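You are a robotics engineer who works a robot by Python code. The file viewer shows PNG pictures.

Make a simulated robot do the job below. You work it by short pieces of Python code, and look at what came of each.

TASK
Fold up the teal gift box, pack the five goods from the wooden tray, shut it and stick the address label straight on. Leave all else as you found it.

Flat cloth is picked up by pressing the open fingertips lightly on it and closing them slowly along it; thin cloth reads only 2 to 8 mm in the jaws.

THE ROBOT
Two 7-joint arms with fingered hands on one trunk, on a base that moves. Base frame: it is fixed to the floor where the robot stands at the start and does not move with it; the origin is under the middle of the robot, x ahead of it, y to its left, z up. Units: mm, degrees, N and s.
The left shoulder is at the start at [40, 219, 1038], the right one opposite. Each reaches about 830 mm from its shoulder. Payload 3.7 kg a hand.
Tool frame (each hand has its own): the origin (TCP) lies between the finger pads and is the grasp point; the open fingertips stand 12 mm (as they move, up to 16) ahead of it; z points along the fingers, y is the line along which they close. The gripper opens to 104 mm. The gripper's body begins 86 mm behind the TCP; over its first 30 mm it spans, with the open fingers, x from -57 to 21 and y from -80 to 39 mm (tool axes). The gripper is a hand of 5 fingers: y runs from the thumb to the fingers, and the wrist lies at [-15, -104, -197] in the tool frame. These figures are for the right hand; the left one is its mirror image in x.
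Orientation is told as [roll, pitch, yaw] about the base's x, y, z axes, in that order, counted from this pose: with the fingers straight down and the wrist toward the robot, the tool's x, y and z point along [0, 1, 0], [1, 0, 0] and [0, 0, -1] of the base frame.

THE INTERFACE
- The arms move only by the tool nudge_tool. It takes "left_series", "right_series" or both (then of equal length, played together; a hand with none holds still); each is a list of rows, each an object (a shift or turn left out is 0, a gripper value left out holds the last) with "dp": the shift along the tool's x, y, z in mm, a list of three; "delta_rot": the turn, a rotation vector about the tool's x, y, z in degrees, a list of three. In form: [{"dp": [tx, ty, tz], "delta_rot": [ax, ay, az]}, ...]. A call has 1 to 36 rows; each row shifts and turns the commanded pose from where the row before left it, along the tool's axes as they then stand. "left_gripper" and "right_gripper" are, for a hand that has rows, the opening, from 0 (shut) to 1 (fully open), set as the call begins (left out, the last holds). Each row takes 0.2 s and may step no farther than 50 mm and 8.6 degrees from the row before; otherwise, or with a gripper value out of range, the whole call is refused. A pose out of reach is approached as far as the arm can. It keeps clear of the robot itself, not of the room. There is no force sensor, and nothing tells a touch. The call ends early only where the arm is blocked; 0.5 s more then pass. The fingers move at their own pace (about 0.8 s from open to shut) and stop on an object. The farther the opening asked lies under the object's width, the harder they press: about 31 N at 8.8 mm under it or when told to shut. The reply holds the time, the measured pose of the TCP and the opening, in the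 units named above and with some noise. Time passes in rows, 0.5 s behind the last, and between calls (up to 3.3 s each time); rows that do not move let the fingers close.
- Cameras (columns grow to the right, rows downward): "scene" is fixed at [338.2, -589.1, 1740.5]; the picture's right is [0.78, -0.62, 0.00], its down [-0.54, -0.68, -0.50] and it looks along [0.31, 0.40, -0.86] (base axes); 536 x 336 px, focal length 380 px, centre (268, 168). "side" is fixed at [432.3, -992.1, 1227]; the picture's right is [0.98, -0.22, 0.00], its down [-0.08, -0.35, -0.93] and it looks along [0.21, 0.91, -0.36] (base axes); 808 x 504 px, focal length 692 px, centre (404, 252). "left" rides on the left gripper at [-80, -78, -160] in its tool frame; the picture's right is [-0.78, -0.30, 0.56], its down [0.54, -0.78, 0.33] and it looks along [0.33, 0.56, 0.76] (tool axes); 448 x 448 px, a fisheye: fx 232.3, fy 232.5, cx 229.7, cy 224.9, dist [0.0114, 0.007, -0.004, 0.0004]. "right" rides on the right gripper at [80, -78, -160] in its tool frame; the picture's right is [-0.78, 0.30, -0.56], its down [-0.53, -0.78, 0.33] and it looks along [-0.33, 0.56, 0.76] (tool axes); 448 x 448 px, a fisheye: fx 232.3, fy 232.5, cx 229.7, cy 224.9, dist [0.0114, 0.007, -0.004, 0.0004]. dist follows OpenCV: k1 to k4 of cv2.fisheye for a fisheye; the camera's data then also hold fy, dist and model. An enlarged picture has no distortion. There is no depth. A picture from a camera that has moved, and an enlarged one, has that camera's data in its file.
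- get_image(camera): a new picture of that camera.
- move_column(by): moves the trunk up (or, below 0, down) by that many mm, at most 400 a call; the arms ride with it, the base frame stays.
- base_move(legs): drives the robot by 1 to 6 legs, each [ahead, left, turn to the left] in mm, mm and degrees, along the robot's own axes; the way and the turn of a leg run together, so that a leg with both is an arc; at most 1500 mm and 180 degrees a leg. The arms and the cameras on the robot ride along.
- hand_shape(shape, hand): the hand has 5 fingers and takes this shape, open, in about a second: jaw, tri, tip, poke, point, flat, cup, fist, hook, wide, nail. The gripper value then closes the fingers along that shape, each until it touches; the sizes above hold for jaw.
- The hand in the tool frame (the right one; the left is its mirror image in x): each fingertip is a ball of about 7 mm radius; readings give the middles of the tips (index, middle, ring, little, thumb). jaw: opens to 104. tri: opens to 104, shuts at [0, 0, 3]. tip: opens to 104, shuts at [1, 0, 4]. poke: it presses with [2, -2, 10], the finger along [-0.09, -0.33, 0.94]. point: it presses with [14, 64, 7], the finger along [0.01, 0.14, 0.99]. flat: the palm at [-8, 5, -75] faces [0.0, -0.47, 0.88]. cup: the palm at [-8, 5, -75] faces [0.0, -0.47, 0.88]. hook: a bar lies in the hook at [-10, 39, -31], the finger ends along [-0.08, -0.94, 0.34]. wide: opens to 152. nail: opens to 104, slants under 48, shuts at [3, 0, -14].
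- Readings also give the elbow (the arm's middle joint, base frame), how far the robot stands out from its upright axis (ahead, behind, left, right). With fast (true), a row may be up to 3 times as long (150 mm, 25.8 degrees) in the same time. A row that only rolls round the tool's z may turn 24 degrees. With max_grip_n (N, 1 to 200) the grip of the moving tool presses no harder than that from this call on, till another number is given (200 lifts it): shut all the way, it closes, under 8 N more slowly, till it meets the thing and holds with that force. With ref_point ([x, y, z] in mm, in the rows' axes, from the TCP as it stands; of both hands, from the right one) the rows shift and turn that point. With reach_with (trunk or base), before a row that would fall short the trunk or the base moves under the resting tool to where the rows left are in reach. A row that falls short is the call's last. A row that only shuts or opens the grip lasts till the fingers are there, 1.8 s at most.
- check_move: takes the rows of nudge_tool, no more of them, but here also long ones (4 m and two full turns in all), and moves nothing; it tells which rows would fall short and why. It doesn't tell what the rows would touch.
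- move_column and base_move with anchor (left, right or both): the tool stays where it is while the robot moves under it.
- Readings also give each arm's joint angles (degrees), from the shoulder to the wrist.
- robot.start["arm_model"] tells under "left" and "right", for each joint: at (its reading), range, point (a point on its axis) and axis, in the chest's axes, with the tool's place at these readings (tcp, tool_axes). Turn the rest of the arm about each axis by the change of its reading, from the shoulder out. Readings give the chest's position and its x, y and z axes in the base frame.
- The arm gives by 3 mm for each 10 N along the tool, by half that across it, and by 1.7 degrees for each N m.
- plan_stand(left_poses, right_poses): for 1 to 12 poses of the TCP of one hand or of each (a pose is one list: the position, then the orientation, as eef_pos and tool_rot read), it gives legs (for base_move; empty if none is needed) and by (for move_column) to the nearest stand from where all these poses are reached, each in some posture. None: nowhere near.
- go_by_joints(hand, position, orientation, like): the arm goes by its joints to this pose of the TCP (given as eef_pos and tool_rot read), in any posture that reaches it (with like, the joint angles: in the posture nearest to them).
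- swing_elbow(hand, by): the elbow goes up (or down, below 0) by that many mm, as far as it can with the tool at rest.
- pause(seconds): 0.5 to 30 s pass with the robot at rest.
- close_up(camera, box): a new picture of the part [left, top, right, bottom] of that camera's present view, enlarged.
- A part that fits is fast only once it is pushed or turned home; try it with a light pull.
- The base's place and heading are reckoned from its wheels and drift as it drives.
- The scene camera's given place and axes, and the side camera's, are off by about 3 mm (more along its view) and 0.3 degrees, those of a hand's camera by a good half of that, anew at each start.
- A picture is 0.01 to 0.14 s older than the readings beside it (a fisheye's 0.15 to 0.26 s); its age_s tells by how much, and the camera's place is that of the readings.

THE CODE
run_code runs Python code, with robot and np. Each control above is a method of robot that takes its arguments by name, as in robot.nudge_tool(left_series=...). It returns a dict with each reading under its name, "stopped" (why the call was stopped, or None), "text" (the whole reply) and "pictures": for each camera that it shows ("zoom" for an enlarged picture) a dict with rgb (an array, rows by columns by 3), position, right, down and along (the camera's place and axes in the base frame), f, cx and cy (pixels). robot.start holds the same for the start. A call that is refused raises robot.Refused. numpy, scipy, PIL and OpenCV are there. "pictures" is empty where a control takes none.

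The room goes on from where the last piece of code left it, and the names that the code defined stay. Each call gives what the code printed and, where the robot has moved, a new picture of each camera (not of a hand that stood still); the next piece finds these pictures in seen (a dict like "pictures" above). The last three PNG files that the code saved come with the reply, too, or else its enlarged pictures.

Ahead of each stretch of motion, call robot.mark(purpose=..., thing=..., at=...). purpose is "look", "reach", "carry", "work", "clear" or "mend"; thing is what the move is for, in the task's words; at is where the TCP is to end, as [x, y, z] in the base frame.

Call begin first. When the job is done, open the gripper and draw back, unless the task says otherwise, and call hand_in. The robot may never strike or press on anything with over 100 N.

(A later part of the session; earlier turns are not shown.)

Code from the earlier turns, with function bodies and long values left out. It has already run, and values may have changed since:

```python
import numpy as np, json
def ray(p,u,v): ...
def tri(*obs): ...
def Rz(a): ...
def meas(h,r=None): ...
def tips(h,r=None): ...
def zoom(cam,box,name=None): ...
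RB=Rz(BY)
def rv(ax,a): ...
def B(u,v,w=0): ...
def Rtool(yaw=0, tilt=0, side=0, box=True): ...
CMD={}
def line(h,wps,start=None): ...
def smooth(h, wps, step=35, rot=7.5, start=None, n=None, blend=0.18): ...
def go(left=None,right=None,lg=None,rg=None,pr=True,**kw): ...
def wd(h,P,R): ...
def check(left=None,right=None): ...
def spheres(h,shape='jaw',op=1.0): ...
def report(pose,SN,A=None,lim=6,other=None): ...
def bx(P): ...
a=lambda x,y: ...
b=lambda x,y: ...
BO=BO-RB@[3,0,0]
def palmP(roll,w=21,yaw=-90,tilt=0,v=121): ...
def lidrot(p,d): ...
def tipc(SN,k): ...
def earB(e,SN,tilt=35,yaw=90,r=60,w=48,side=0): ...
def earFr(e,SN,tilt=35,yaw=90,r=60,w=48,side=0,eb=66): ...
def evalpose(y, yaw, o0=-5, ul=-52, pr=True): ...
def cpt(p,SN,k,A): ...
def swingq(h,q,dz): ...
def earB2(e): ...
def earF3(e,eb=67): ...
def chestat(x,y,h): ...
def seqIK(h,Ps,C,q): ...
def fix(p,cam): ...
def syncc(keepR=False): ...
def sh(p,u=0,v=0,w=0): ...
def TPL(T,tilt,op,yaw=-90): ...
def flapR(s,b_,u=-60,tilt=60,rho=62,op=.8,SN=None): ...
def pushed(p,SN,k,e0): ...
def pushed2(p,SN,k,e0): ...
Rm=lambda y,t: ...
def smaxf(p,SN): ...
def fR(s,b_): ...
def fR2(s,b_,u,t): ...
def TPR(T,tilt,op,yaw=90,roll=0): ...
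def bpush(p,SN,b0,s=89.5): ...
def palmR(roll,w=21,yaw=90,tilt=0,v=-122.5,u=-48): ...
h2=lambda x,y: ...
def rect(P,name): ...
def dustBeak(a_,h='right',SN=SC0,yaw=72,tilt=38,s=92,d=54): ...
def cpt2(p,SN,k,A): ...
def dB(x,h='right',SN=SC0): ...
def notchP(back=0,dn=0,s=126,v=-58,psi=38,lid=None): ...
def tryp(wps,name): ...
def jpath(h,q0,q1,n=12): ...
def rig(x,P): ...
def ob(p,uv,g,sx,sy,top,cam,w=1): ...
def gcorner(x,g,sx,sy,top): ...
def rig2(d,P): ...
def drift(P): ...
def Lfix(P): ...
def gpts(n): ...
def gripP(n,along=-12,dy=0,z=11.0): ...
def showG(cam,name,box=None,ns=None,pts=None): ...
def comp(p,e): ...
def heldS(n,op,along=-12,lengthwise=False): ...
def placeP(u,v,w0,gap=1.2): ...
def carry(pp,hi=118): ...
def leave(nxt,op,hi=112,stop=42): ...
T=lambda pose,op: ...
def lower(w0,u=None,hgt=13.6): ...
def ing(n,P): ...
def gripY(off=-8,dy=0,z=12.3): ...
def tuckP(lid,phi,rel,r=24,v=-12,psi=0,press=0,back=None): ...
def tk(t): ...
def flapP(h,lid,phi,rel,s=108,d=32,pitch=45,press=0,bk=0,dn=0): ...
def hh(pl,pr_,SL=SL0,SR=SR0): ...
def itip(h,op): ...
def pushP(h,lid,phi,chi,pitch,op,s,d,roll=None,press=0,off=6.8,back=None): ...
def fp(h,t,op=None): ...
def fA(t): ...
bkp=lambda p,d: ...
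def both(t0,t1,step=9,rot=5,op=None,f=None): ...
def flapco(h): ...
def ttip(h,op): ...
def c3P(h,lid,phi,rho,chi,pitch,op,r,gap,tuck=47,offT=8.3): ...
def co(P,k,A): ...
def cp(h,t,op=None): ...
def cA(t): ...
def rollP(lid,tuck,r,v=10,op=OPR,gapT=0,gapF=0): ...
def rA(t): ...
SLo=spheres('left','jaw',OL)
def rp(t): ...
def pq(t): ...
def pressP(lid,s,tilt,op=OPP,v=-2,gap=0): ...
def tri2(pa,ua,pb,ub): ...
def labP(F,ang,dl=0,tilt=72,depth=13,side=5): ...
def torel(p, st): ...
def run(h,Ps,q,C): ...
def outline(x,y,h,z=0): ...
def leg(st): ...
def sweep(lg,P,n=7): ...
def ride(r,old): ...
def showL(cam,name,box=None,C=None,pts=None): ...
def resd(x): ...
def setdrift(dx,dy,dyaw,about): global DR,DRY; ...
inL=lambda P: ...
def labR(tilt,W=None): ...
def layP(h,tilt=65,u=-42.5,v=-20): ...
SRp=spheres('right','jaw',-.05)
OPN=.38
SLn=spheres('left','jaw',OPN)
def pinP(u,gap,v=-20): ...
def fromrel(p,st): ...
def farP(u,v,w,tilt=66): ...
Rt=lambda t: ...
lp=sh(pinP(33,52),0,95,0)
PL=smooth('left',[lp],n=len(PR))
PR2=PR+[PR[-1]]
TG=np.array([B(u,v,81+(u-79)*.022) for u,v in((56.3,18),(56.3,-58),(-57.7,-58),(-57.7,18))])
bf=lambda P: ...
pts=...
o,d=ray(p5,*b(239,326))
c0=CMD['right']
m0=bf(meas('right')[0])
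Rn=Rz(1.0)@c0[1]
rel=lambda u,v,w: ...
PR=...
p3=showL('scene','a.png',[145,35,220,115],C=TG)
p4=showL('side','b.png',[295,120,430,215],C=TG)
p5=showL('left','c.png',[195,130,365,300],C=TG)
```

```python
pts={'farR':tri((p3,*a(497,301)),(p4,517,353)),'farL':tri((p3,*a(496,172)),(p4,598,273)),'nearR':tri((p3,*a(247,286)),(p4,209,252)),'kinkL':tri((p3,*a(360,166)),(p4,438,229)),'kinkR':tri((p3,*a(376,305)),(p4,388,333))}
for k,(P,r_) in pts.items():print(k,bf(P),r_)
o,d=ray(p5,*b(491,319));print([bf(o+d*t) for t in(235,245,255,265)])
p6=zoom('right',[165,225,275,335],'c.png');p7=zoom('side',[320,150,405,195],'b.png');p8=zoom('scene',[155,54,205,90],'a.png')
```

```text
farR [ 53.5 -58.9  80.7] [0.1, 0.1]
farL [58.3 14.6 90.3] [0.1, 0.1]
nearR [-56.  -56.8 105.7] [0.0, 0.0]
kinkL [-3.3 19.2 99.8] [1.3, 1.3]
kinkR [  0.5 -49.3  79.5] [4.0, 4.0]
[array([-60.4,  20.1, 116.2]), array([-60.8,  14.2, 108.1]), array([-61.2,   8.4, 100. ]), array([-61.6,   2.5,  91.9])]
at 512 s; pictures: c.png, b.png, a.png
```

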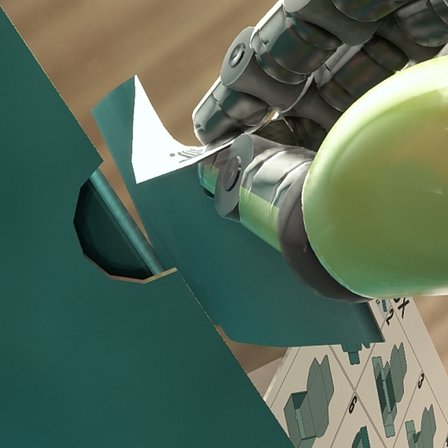

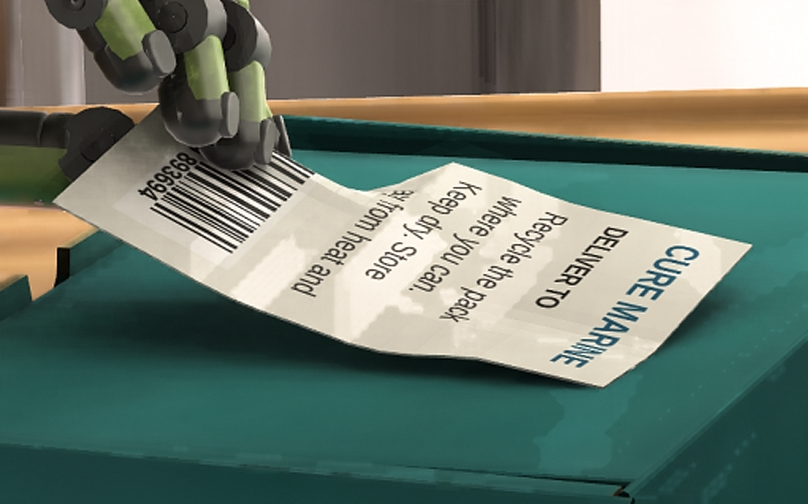

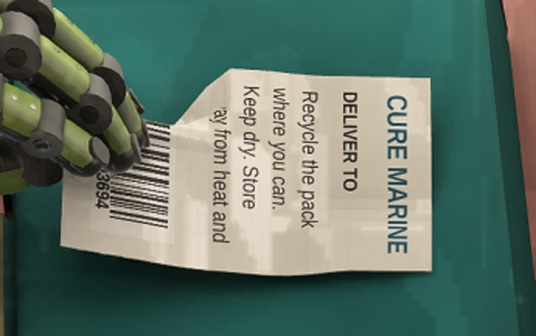

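```python
def tipsF(p,op,h='left'):
    S,N=spheres(h,'jaw',op);return ((p[0]+np.array([S[N==k+'tip'][0,:3] for k in 'imrlt'])@p[1].T-BO)@RB).round(1).tolist()
def pinQ(u,gap,v=-20,roll=2.0): return (B(u,v,80.3+7+3.4+gap),Rtool(-90,1.0)@rv([0,1,0],roll))
print(tipsF(pinQ(48,0),OPN))
piv=B(56,-22,81);c0=CMD['right'];Rm=Rz(3.5)
rt=(piv+Rm@(c0[0]-piv)+RB@[.3,1.5,0],Rm@c0[1])
PR=line('right',[(rt[0],rt[1],2,1.2)])
PL=smooth('left',[sh(pinQ(46,38),0,45,0),sh(pinQ(48,24),0,8,0),pinQ(48,17)],step=25)
print([hh(p,rt,SLn,SRp)[0] for p in PL],len(PR),len(PL))
go(left=PL,right=PR)
p3=showL('scene','a.png',[145,35,220,115],C=TG);p4=showL('side','b.png',[310,130,420,205],C=TG);p5=showL('left','c.png',[185,170,345,330],C=TG)
```

```text
[[42.1, -46.8, 87.3], [59.1, -46.8, 87.6], [75.4, -47.7, 92.1], [89.8, -47.6, 107.3], [48.1, 7.7, 87.6]]
[59, 57, 60, 56, 57] 3 5
t 513.4 stopped None base [169.7, 501.4, -27.0] chest z 1139.9
left box [ 48.2 -22.1 109.1] w 39.7 q [ 84.  11. -79.  55. -72.  68. 126.] elbow [ 603.  572. 1110.] err [ 0.2 -2.1  1.4] 0.2
   tips [[41.9, -48.8, 104.8], [59.5, -49.2, 107.6], [75.4, -49.2, 110.7], [89.5, -51.7, 123.4], [48.5, 6.7, 105.0]]
right box [-40.7 -13.1 106.4] w 0.0 q [  60.   34. -103.  121.  -50.  -76.   78.] elbow [242.  37. 997.] err [-1.7 -1.3  2.4] 0.3
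   tips [[-38.1, -3.8, 106.4], [-34.1, -20.9, 112.5], [-34.9, -35.7, 120.0], [-39.1, -49.0, 131.5], [-39.7, -15.1, 102.8]]
at 513 s; pictures: scene, right, left, side, a.png, b.png, c.png
```

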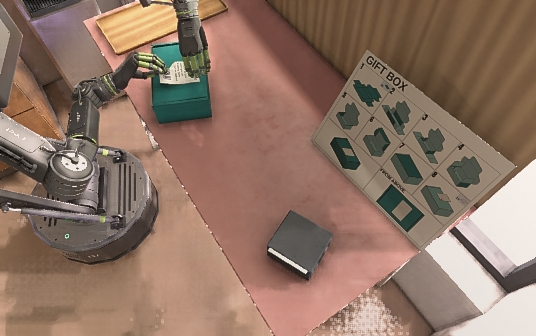

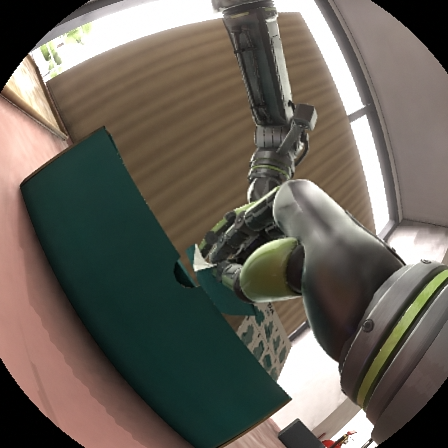

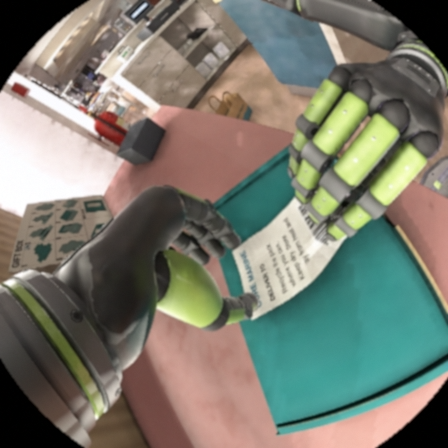

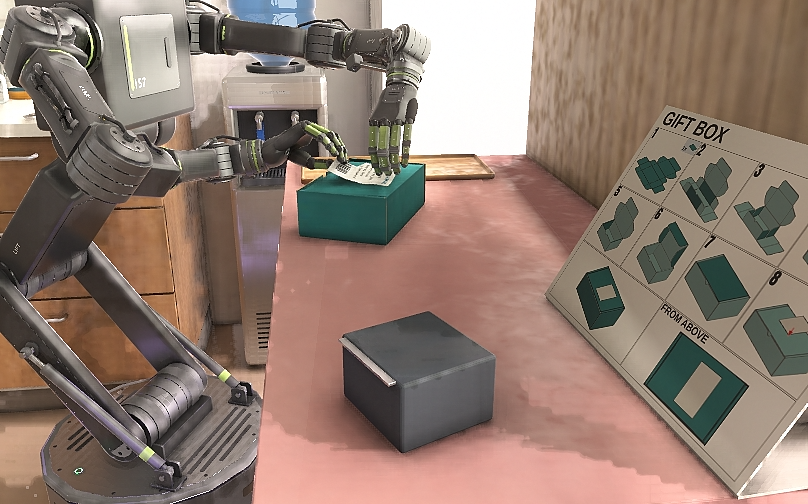

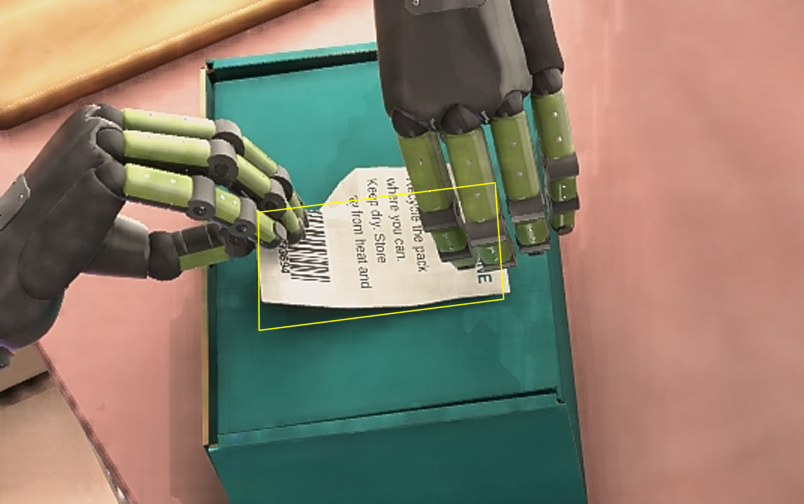

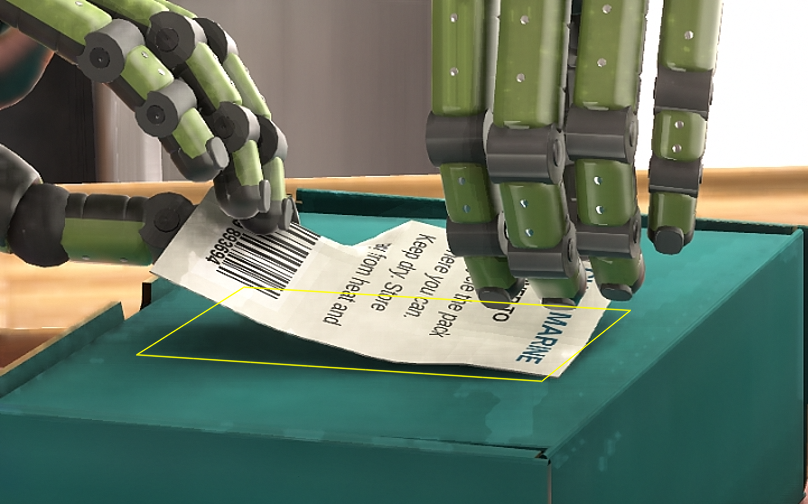

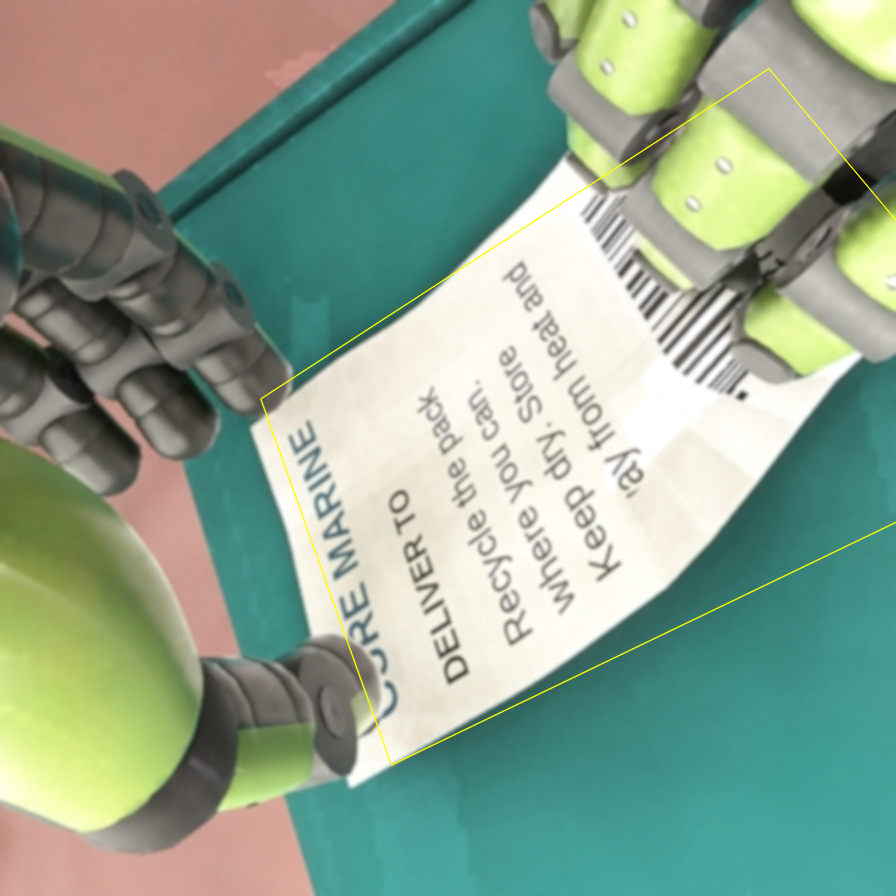

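```python
p3=showL('scene','s1.png',[145,35,220,115],C=TG)
p4=showL('side','s2.png',[310,130,420,205],C=TG)
p5=showL('left','s3.png',None,C=TG)
```

```text
at 513 s; pictures: s1.png, s2.png, s3.png
```

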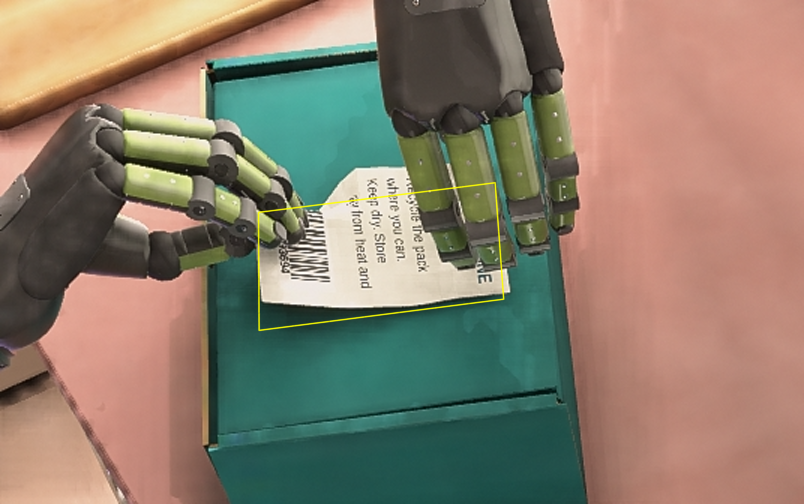

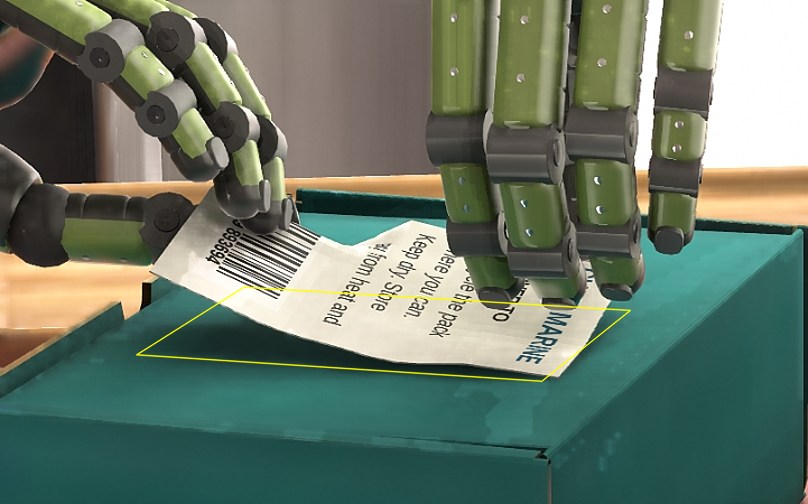

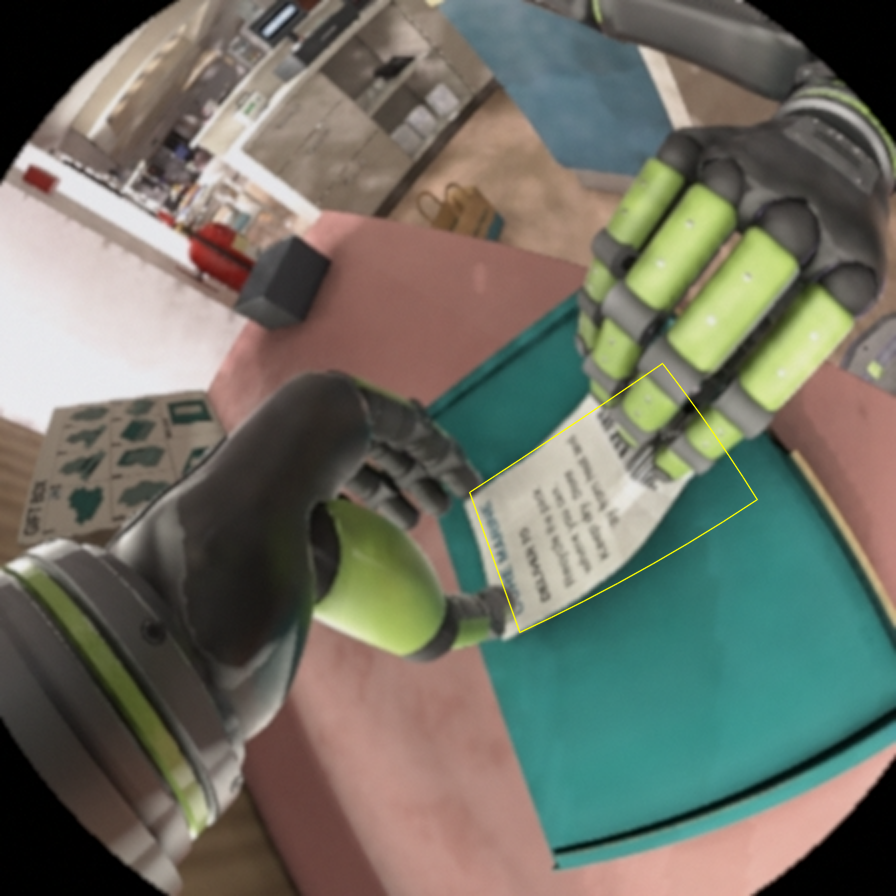

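```python
def T2(s,d):
    r=tri((p3,*a(*s)),(p4,*d))
    P=r[0] if isinstance(r,tuple) else r
    return np.round(bx(P),1), (r[1] if isinstance(r,tuple) else None)
for n,s,d in [('far-right',(510,292),(558,376)),('near-right',(262,302),(150,268)),('kink',(368,309),(368,356)),('left peak',(356,168),(410,221))]:
    print(n,T2(s,d))
print(np.round(bx(meas('right')[0]),1), np.round(bx(meas('left')[0]),1))
print(np.round([bx(t) for t in tips('right')],1))
print(np.round([bx(t) for t in tips('left')],1))
```

```text
far-right (array([ 60., -55.,  81.]), [0.0, 0.0])
near-right (array([-50., -66., 104.]), [0.2, 0.2])
kink (array([ -2., -49.,  78.]), [6.2, 6.2])
left peak (array([ -6.,  15., 101.]), [0.3, 0.3])
[-41. -13. 106.] [ 48. -22. 109.]
[[-38.  -4. 106.]
 [-34. -21. 113.]
 [-35. -36. 120.]
 [-39. -49. 131.]
 [-40. -15. 103.]]
[[ 42. -49. 105.]
 [ 59. -49. 108.]
 [ 75. -49. 111.]
 [ 90. -52. 123.]
 [ 49.   7. 105.]]
at 513 s; pictures: none, as the robot has not moved
```

```python
pl=showL('left','s1.png',[215,215,345,345],C=TG)
pr_=showL('right','s2.png',None,C=TG)
ps=showL('side','s3.png',[355,160,405,195],C=TG)
```

```text
at 513 s; pictures: s1.png, s2.png, s3.png
```

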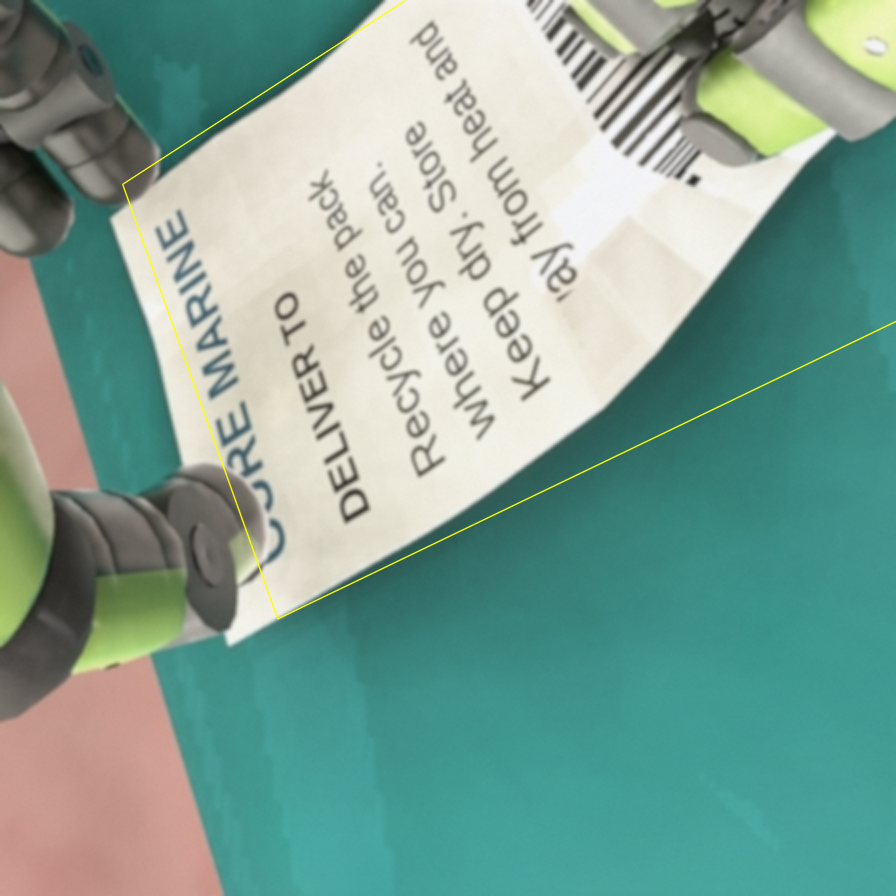

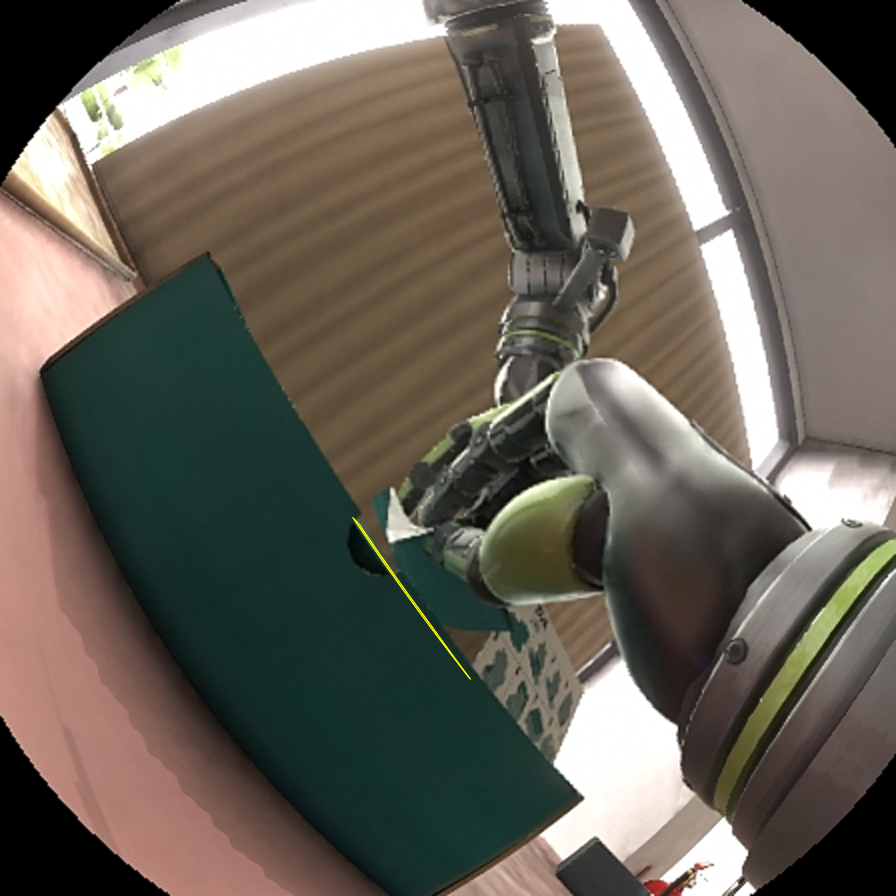

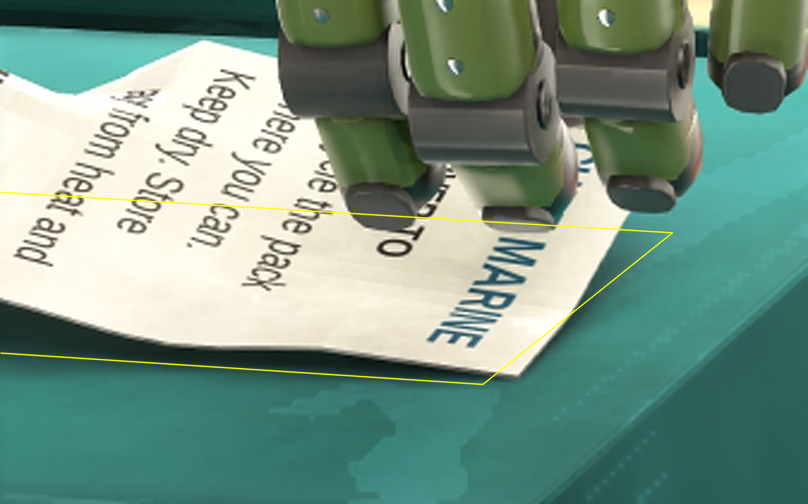

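```python
def T3(l,d):
    r=tri((pl,*b(*l)),(ps,*d)); return bx(r[0]), r[1]
def bfv(P): return RB.T@(np.array(P)-BO)
for n,l,d in [('far-right',(111,218),(519,376)),('k',(318,175),(252,284)),('K',(536,392),(238,75)),('E',(172,218),(452,340)),('left peak',(603,408),(204,41)),('O',(286,298),(394,253)),('d',(424,30),(33,259)),('e store',(414,128),(132,227))]:
    r=tri((pl,*b(*l)),(ps,*d));print(n,np.round(bfv(r[0]),1),r[1])
o,d=ray(pl,*b(229,646)) if isinstance(ray(pl,*b(229,646)),tuple) else (np.array(pl['position']),ray(pl,*b(229,646)))
FR=bfv(tri((pl,*b(111,218)),(ps,519,376))[0])
for t in range(150,215,4):
    P=bfv(o+d*t);print(t,np.round(P,1),round(np.linalg.norm(P-FR),1))
```

```text
far-right [ 60.  -53.4  80.7] [0.5, 0.5]
k [ 20.4 -37.   84.8] [1.2, 1.2]
K [ 1.7 11.2 98.7] [1.6, 1.6]
E [ 48.5 -45.9  82.2] [0.2, 0.2]
left peak [ -5.1  17.  101.3] [1.6, 1.6]
O [ 33.1 -21.5  85.9] [0.7, 0.7]
d [ -5.2 -46.5  88.1] [0.9, 0.9]
e store [  2.7 -32.7  89.5] [0.9, 0.9]
150 [ 34.3  30.7 136.2] 104.0
154 [ 36.3  29.9 132.8] 101.1
158 [ 38.2  29.2 129.4] 98.3
162 [ 40.1  28.4 125.9] 95.6
166 [ 42.   27.7 122.5] 93.0
170 [ 43.9  26.9 119.1] 90.5
174 [ 45.8  26.2 115.6] 88.1
178 [ 47.7  25.4 112.2] 85.8
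182 [ 49.6  24.7 108.7] 83.6
186 [ 51.5  23.9 105.3] 81.6
190 [ 53.4  23.2 101.9] 79.7
194 [55.3 22.4 98.4] 78.0
198 [57.2 21.7 95. ] 76.5
202 [59.2 20.9 91.6] 75.1
206 [61.1 20.2 88.1] 74.0
210 [63.  19.4 84.7] 73.0
214 [64.9 18.7 81.3] 72.2
at 513 s; pictures: none, as the robot has not moved
```

```python
pL=pinQ(47,3.5); pL=sh(pL,0,1.5,-1.0)
robot.mark(purpose='work',thing='address label',at=[float(x) for x in pL[0]])
pR=sh(CMD['right'],-2,0,0)
L=line('left',[(pL[0],pL[1],5,3)])
n=len(L)
Rr=[(CMD['right'][0]+(pR[0]-CMD['right'][0])*min(1,(i+1)/2),pR[1]) for i in range(n)]
print(n)
go(left=L+[L[-1]],right=Rr)
print(np.round([bfv(t) for t in tips('left')],1))
pl=showL('left','s1.png',[215,215,345,345],C=TG)
p3=showL('scene','s2.png',[145,35,220,115],C=TG)
ps=showL('side','s3.png',[335,150,405,195],C=TG)
```

```text
3
t 514.7 stopped None base [169.7, 501.4, -27.0] chest z 1139.9
left box [ 48.  -18.8  94.2] w 41.5 q [ 82.  12. -79.  55. -73.  67. 126.] elbow [ 605.  574. 1102.] err [ 1.  -0.3  1. ] 0.2
   tips [[41.6, -45.4, 89.9], [59.2, -45.8, 92.6], [75.1, -45.8, 95.7], [89.3, -48.3, 108.5], [48.3, 10.1, 90.2]]
right box [-41.8 -12.8 104.4] w 0.0 q [  59.   34. -103.  121.  -50.  -76.   78.] elbow [244.  38. 997.] err [-0.9 -1.1  0.4] 0.2
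   tips [[-39.0, -6.1, 104.7], [-35.3, -20.7, 110.5], [-36.1, -35.4, 118.0], [-40.4, -48.8, 129.5], [-40.9, -14.9, 100.8]]
[[ 41.6 -45.4  89.9]
 [ 59.2 -45.8  92.6]
 [ 75.1 -45.8  95.7]
 [ 89.3 -48.3 108.5]
 [ 48.3  10.1  90.2]]
at 515 s; pictures: scene, left, side, s1.png, s2.png, s3.png
```

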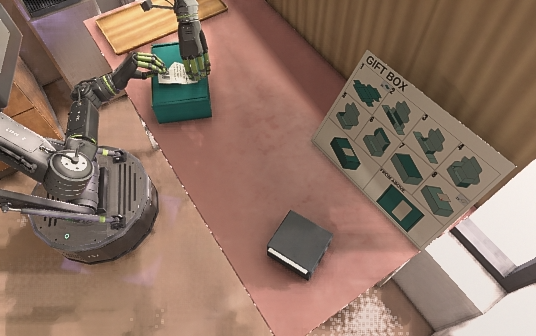

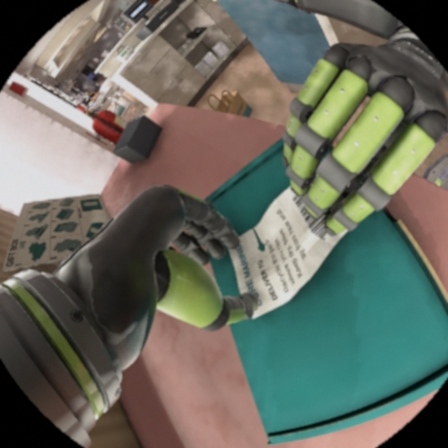

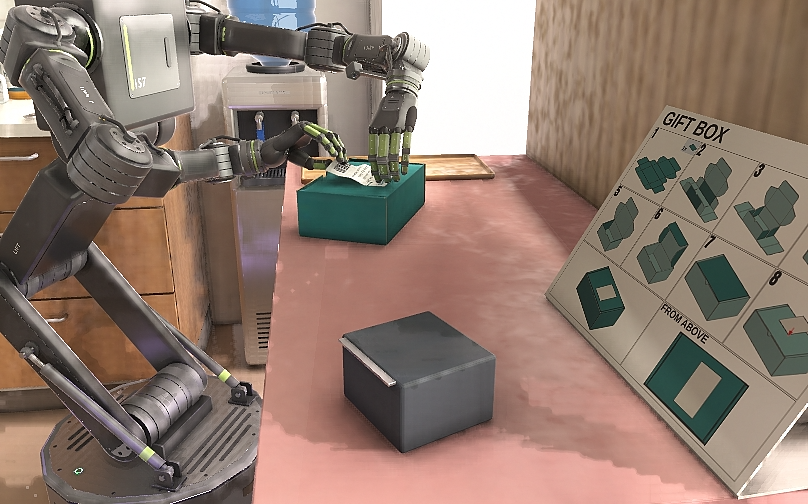

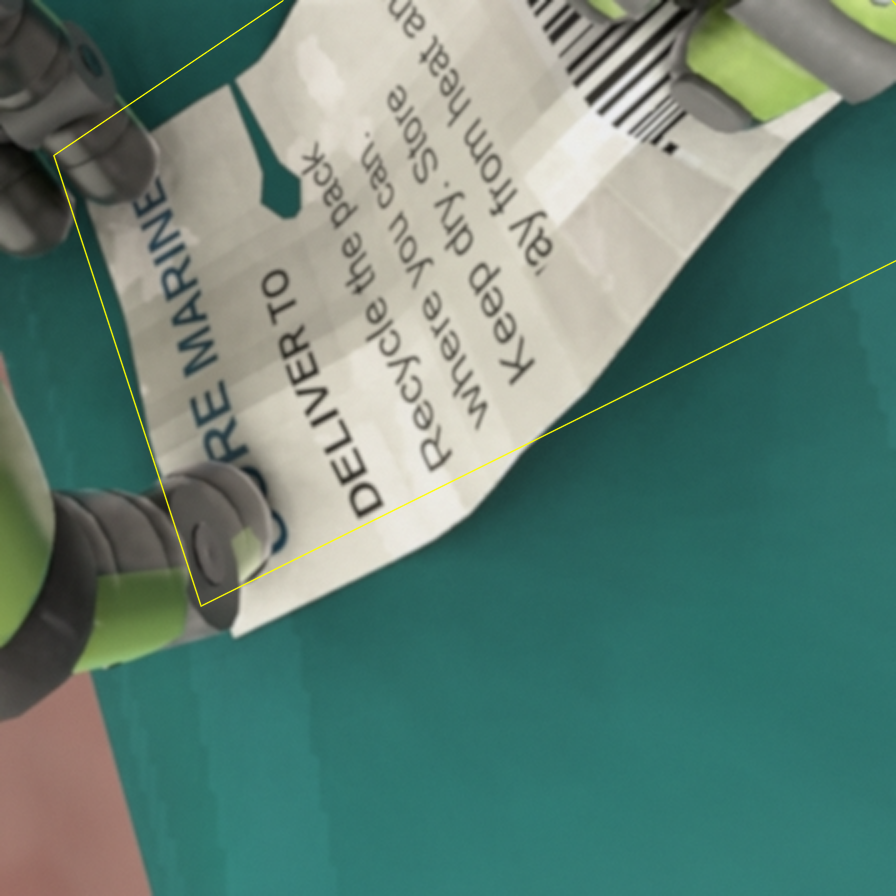

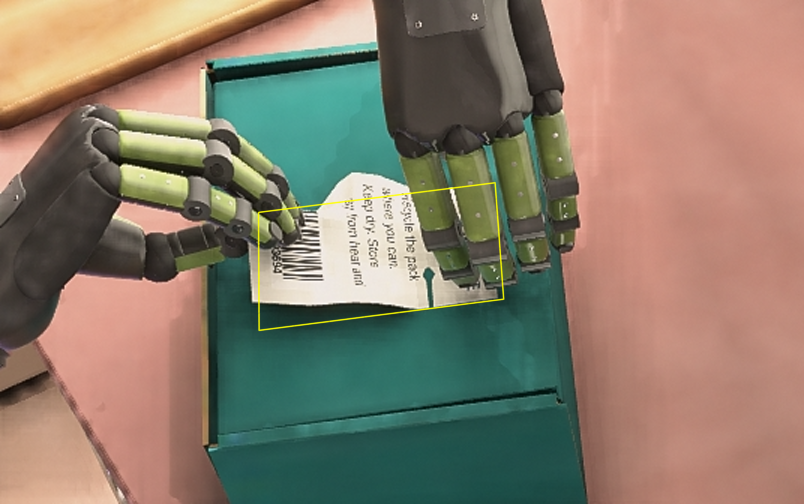

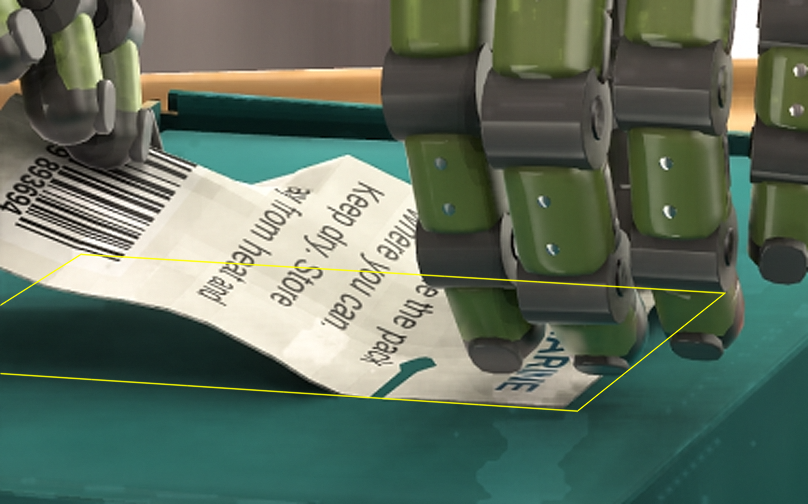

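```python
def onw(p,c,r,w):
    rr=ray(p,c,r)
    o,d=rr if isinstance(rr,tuple) else (np.array(p['position']),rr)
    o=np.array(o,float);t=(BO[2]+w-o[2])/d[2];return np.round(bfv(o+d*t),1)
for n,q in [('edge1',(90,218)),('edge2',(130,328)),('edge3',(161,478)),('corner',(233,637)),('left edge',(432,541)),('right edge a',(153,131)),('right edge b',(231,82))]:
    print(n,onw(pl,*b(*q),81),onw(pl,*b(*q),84),onw(pl,*b(*q),88))
for n,q in [('sc right edge',(431,307)),('sc2',(470,302)),('sc corner',(501,297))]:
    print(n,onw(p3,*a(*q),81))
for n,l,d in [('k',(312,146),(368,360)),('K',(520,374),(368,190)),('E',(148,190),(513,386)),('d',(398,2),(208,297)),('e store',(397,95),(283,300)),('gap',(233,82),(378,398))]:
    r=tri((pl,*b(*l)),(ps,*d));print(n,np.round(bfv(r[0]),1),r[1])
z=zoom('scene',[178,68,200,88],'s1.png')
z2=zoom('side',[370,168,400,190],'s2.png')
```

```text
edge1 [ 53.1 -43.3  81. ] [ 51.5 -41.4  84. ] [ 49.3 -38.9  88. ]
edge2 [ 52.6 -22.9  81. ] [ 51.  -21.4  84. ] [ 48.8 -19.4  88. ]
edge3 [55.7 -0.1 81. ] [53.9  1.  84. ] [51.7  2.4 88. ]
corner [52.8 23.6 81. ] [51.1 24.2 84. ] [48.9 25.1 88. ]
left edge [21.5 23.7 81. ] [20.4 24.4 84. ] [18.9 25.3 88. ]
right edge a [ 37.1 -50.3  81. ] [ 35.7 -48.4  84. ] [ 33.9 -45.7  88. ]
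right edge b [ 21.6 -49.7  81. ] [ 20.5 -47.7  84. ] [ 19.  -45.1  88. ]
sc right edge [ 22.7 -58.4  81. ]
sc2 [ 40.9 -58.   81. ]
sc corner [ 55.4 -57.1  81. ]
k [ 13.8 -33.9  79. ] [0.9, 0.9]
K [-2.8 14.1 94.3] [1.5, 1.5]
E [ 41.4 -42.8  79.4] [0.9, 0.9]
d [-10.1 -40.5  88.9] [1.6, 1.6]
e store [ -2.5 -29.4  86.3] [0.7, 0.7]
gap [ 21.8 -51.7  78. ] [0.7, 0.7]
at 515 s; pictures: s1.png, s2.png
```

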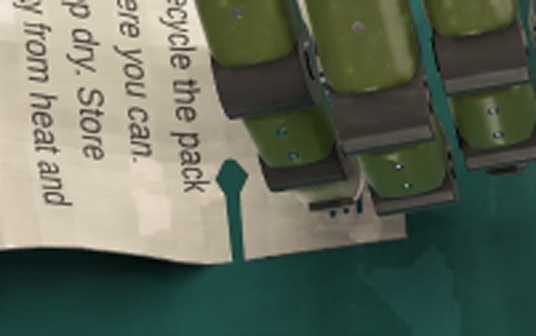

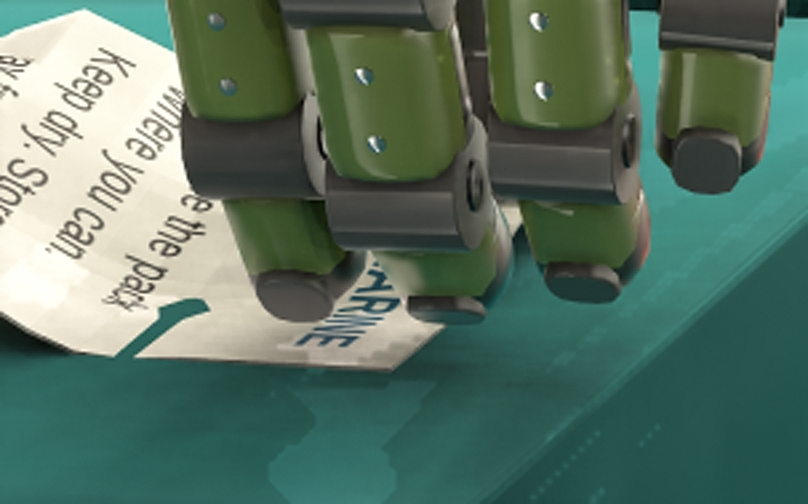

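```python
pL=sh(CMD['left'],0,0,-7.5)
robot.mark(purpose='work',thing='address label',at=[float(x) for x in pL[0]])
L=line('left',[(pL[0],pL[1],4,3)])
go(left=L+[L[-1]]*2)
pl=showL('left','s1.png',[215,215,345,345],C=TG)
p3=showL('scene','s2.png',[145,35,220,115],C=TG)
ps=showL('side','s3.png',[310,130,420,205],C=TG)
```

```text
t 515.8 stopped None base [169.7, 501.4, -27.0] chest z 1140.1
left box [ 47.3 -19.5  93.9] w 40.7 q [ 82.  12. -80.  55. -73.  67. 126.] elbow [ 605.  574. 1102.] err [ 0.3 -1.   8.2] 0.4
   tips [[40.9, -46.1, 89.4], [58.5, -46.5, 92.2], [74.4, -46.5, 95.3], [88.5, -49.2, 108.1], [47.0, 7.5, 90.7]]
right box [-42.  -12.6 104.3] w 0.0 q [  59.   33. -103.  121.  -50.  -76.   78.] elbow [245.  37. 994.] err [-1.1 -0.8  0.3] 0.2
   tips [[-40.2, -3.8, 103.9], [-34.2, -19.8, 110.1], [-36.3, -35.2, 118.0], [-40.6, -48.5, 129.4], [-41.0, -13.6, 102.1]]
at 516 s; pictures: scene, side, s1.png, s2.png, s3.png
```

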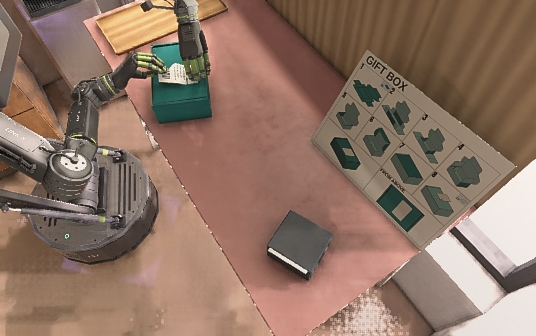

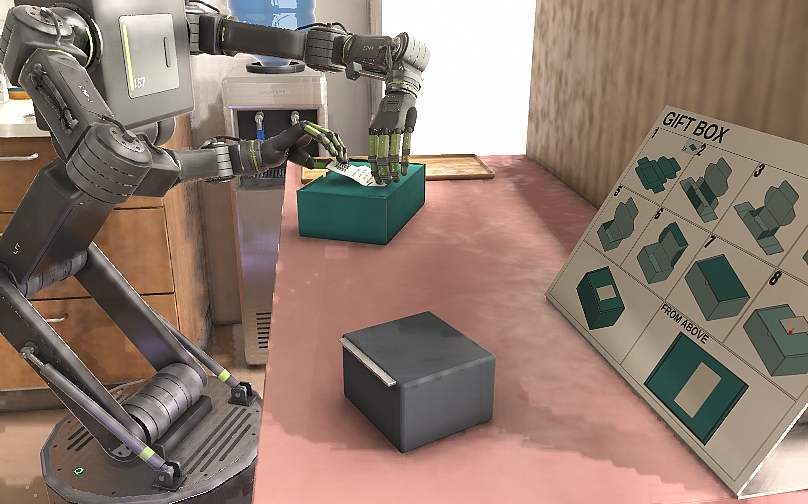

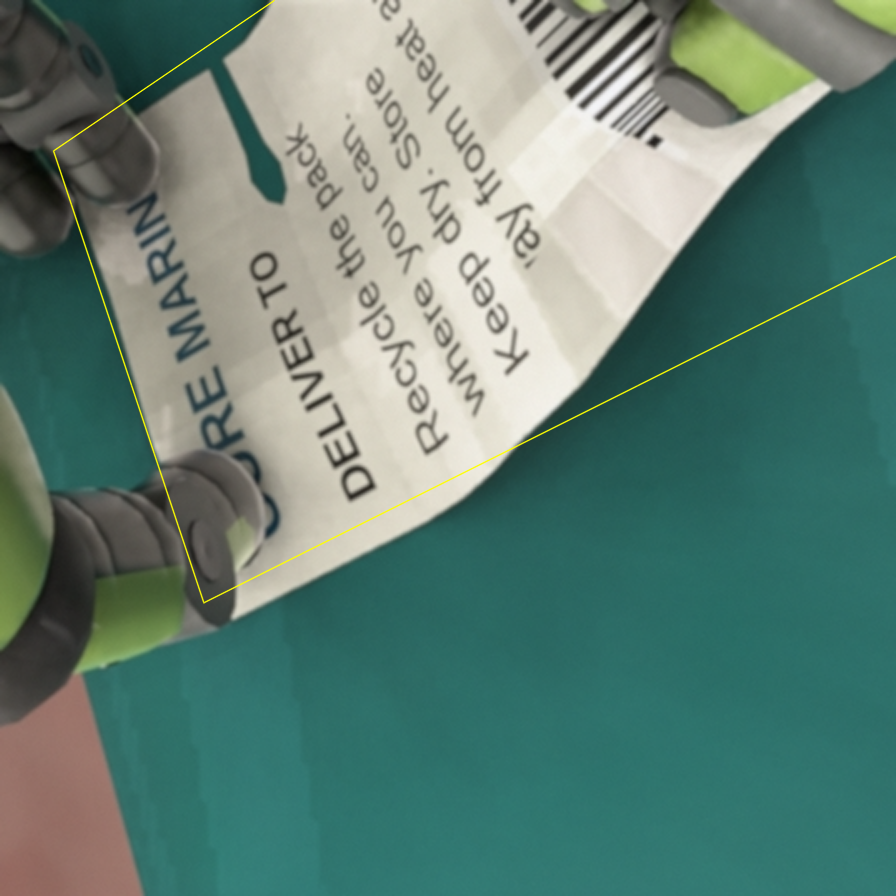

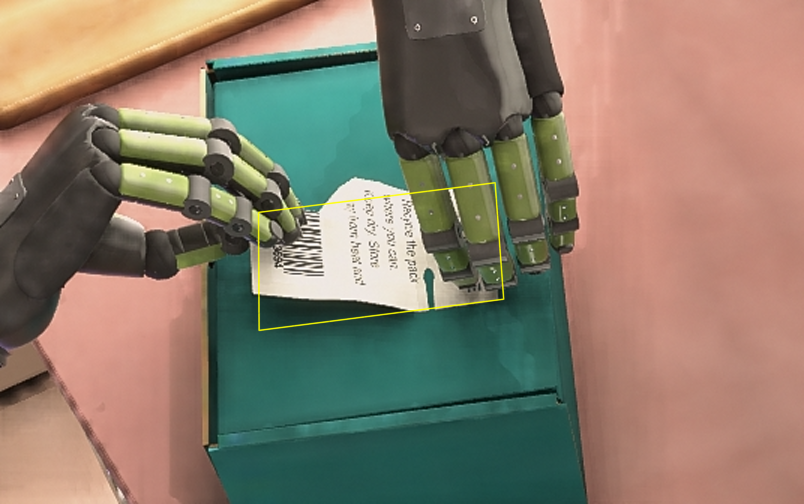

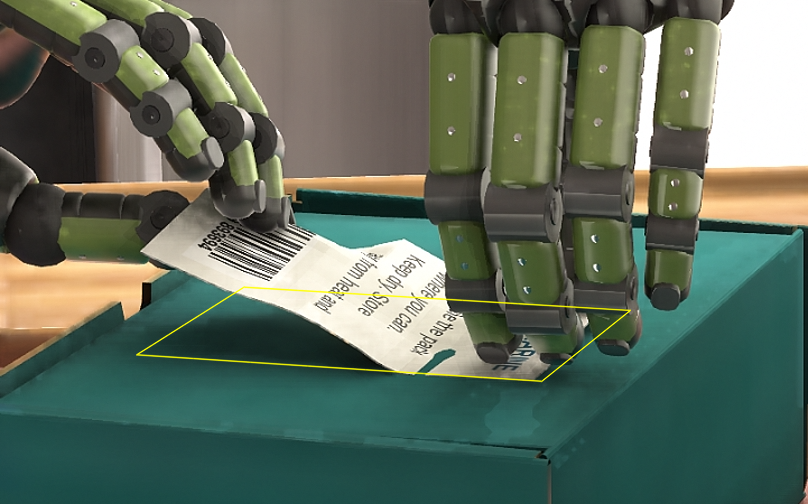

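```python
p0=CMD['right']
w1=sh(p0,0,0,3); w2=sh(p0,-30,0,7); w3=sh(p0,-62,-8,22)
Rr=[sh(p0,0,0,1.5),w1,w1]+line('right',[(w2[0],w2[1],10,5),(w3[0],w3[1],18,5)],start=w1)
pL=sh(CMD['left'],0,0,3.5)
print(len(Rr), wd('right',w3) if False else '')
try:
    print(check(right=Rr))
except Exception as e: print('chk',e)
```

```text
10 
check 10 rows: ok
True
at 516 s; pictures: scene, side
```

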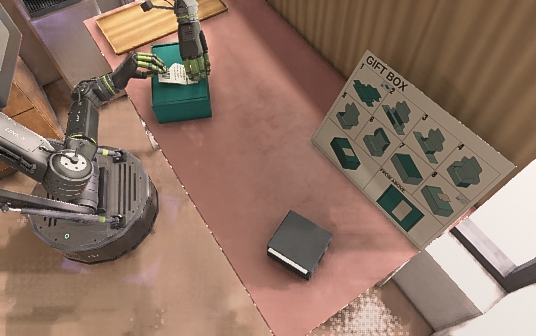

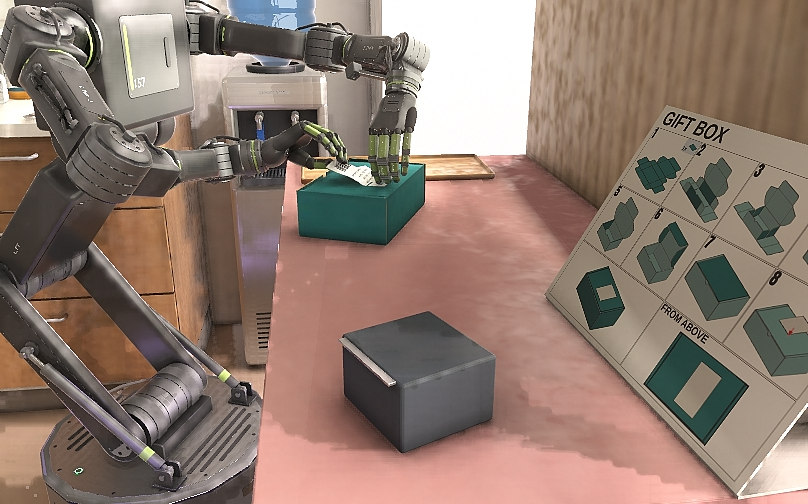

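```python
robot.mark(purpose='clear',thing='address label',at=[float(x) for x in w3[0]])
go(left=[pL],right=Rr,rg=0.13)
pl=showL('left','s1.png',[195,135,405,345],C=TG)
p3=showL('scene','s2.png',[145,35,220,115],C=TG)
ps=showL('side','s3.png',[310,130,420,205],C=TG)
```

```text
t 518.3 stopped None base [169.7, 501.4, -27.0] chest z 1140.6
left box [ 46.6 -19.6  93.1] w 42.2 q [ 82.  12. -80.  55. -73.  67. 125.] elbow [ 605.  574. 1102.] err [-0.4 -1.1  3.9] 0.2
   tips [[40.2, -46.2, 88.7], [57.8, -46.6, 91.5], [73.7, -46.6, 94.6], [87.9, -49.2, 107.3], [47.1, 8.2, 89.2]]
right box [-104.   -20.4  128.8] w 14.1 q [  57.   35. -106.  133.  -53.  -85.   70.] elbow [233.  31. 993.] err [-1.1 -0.6  2.8] 0.2
   tips [[-98.2, -8.4, 135.6], [-92.9, -23.5, 142.4], [-92.9, -37.2, 152.1], [-98.2, -50.9, 164.6], [-105.1, -27.0, 114.9]]
at 518 s; pictures: scene, right, side, s1.png, s2.png, s3.png
```

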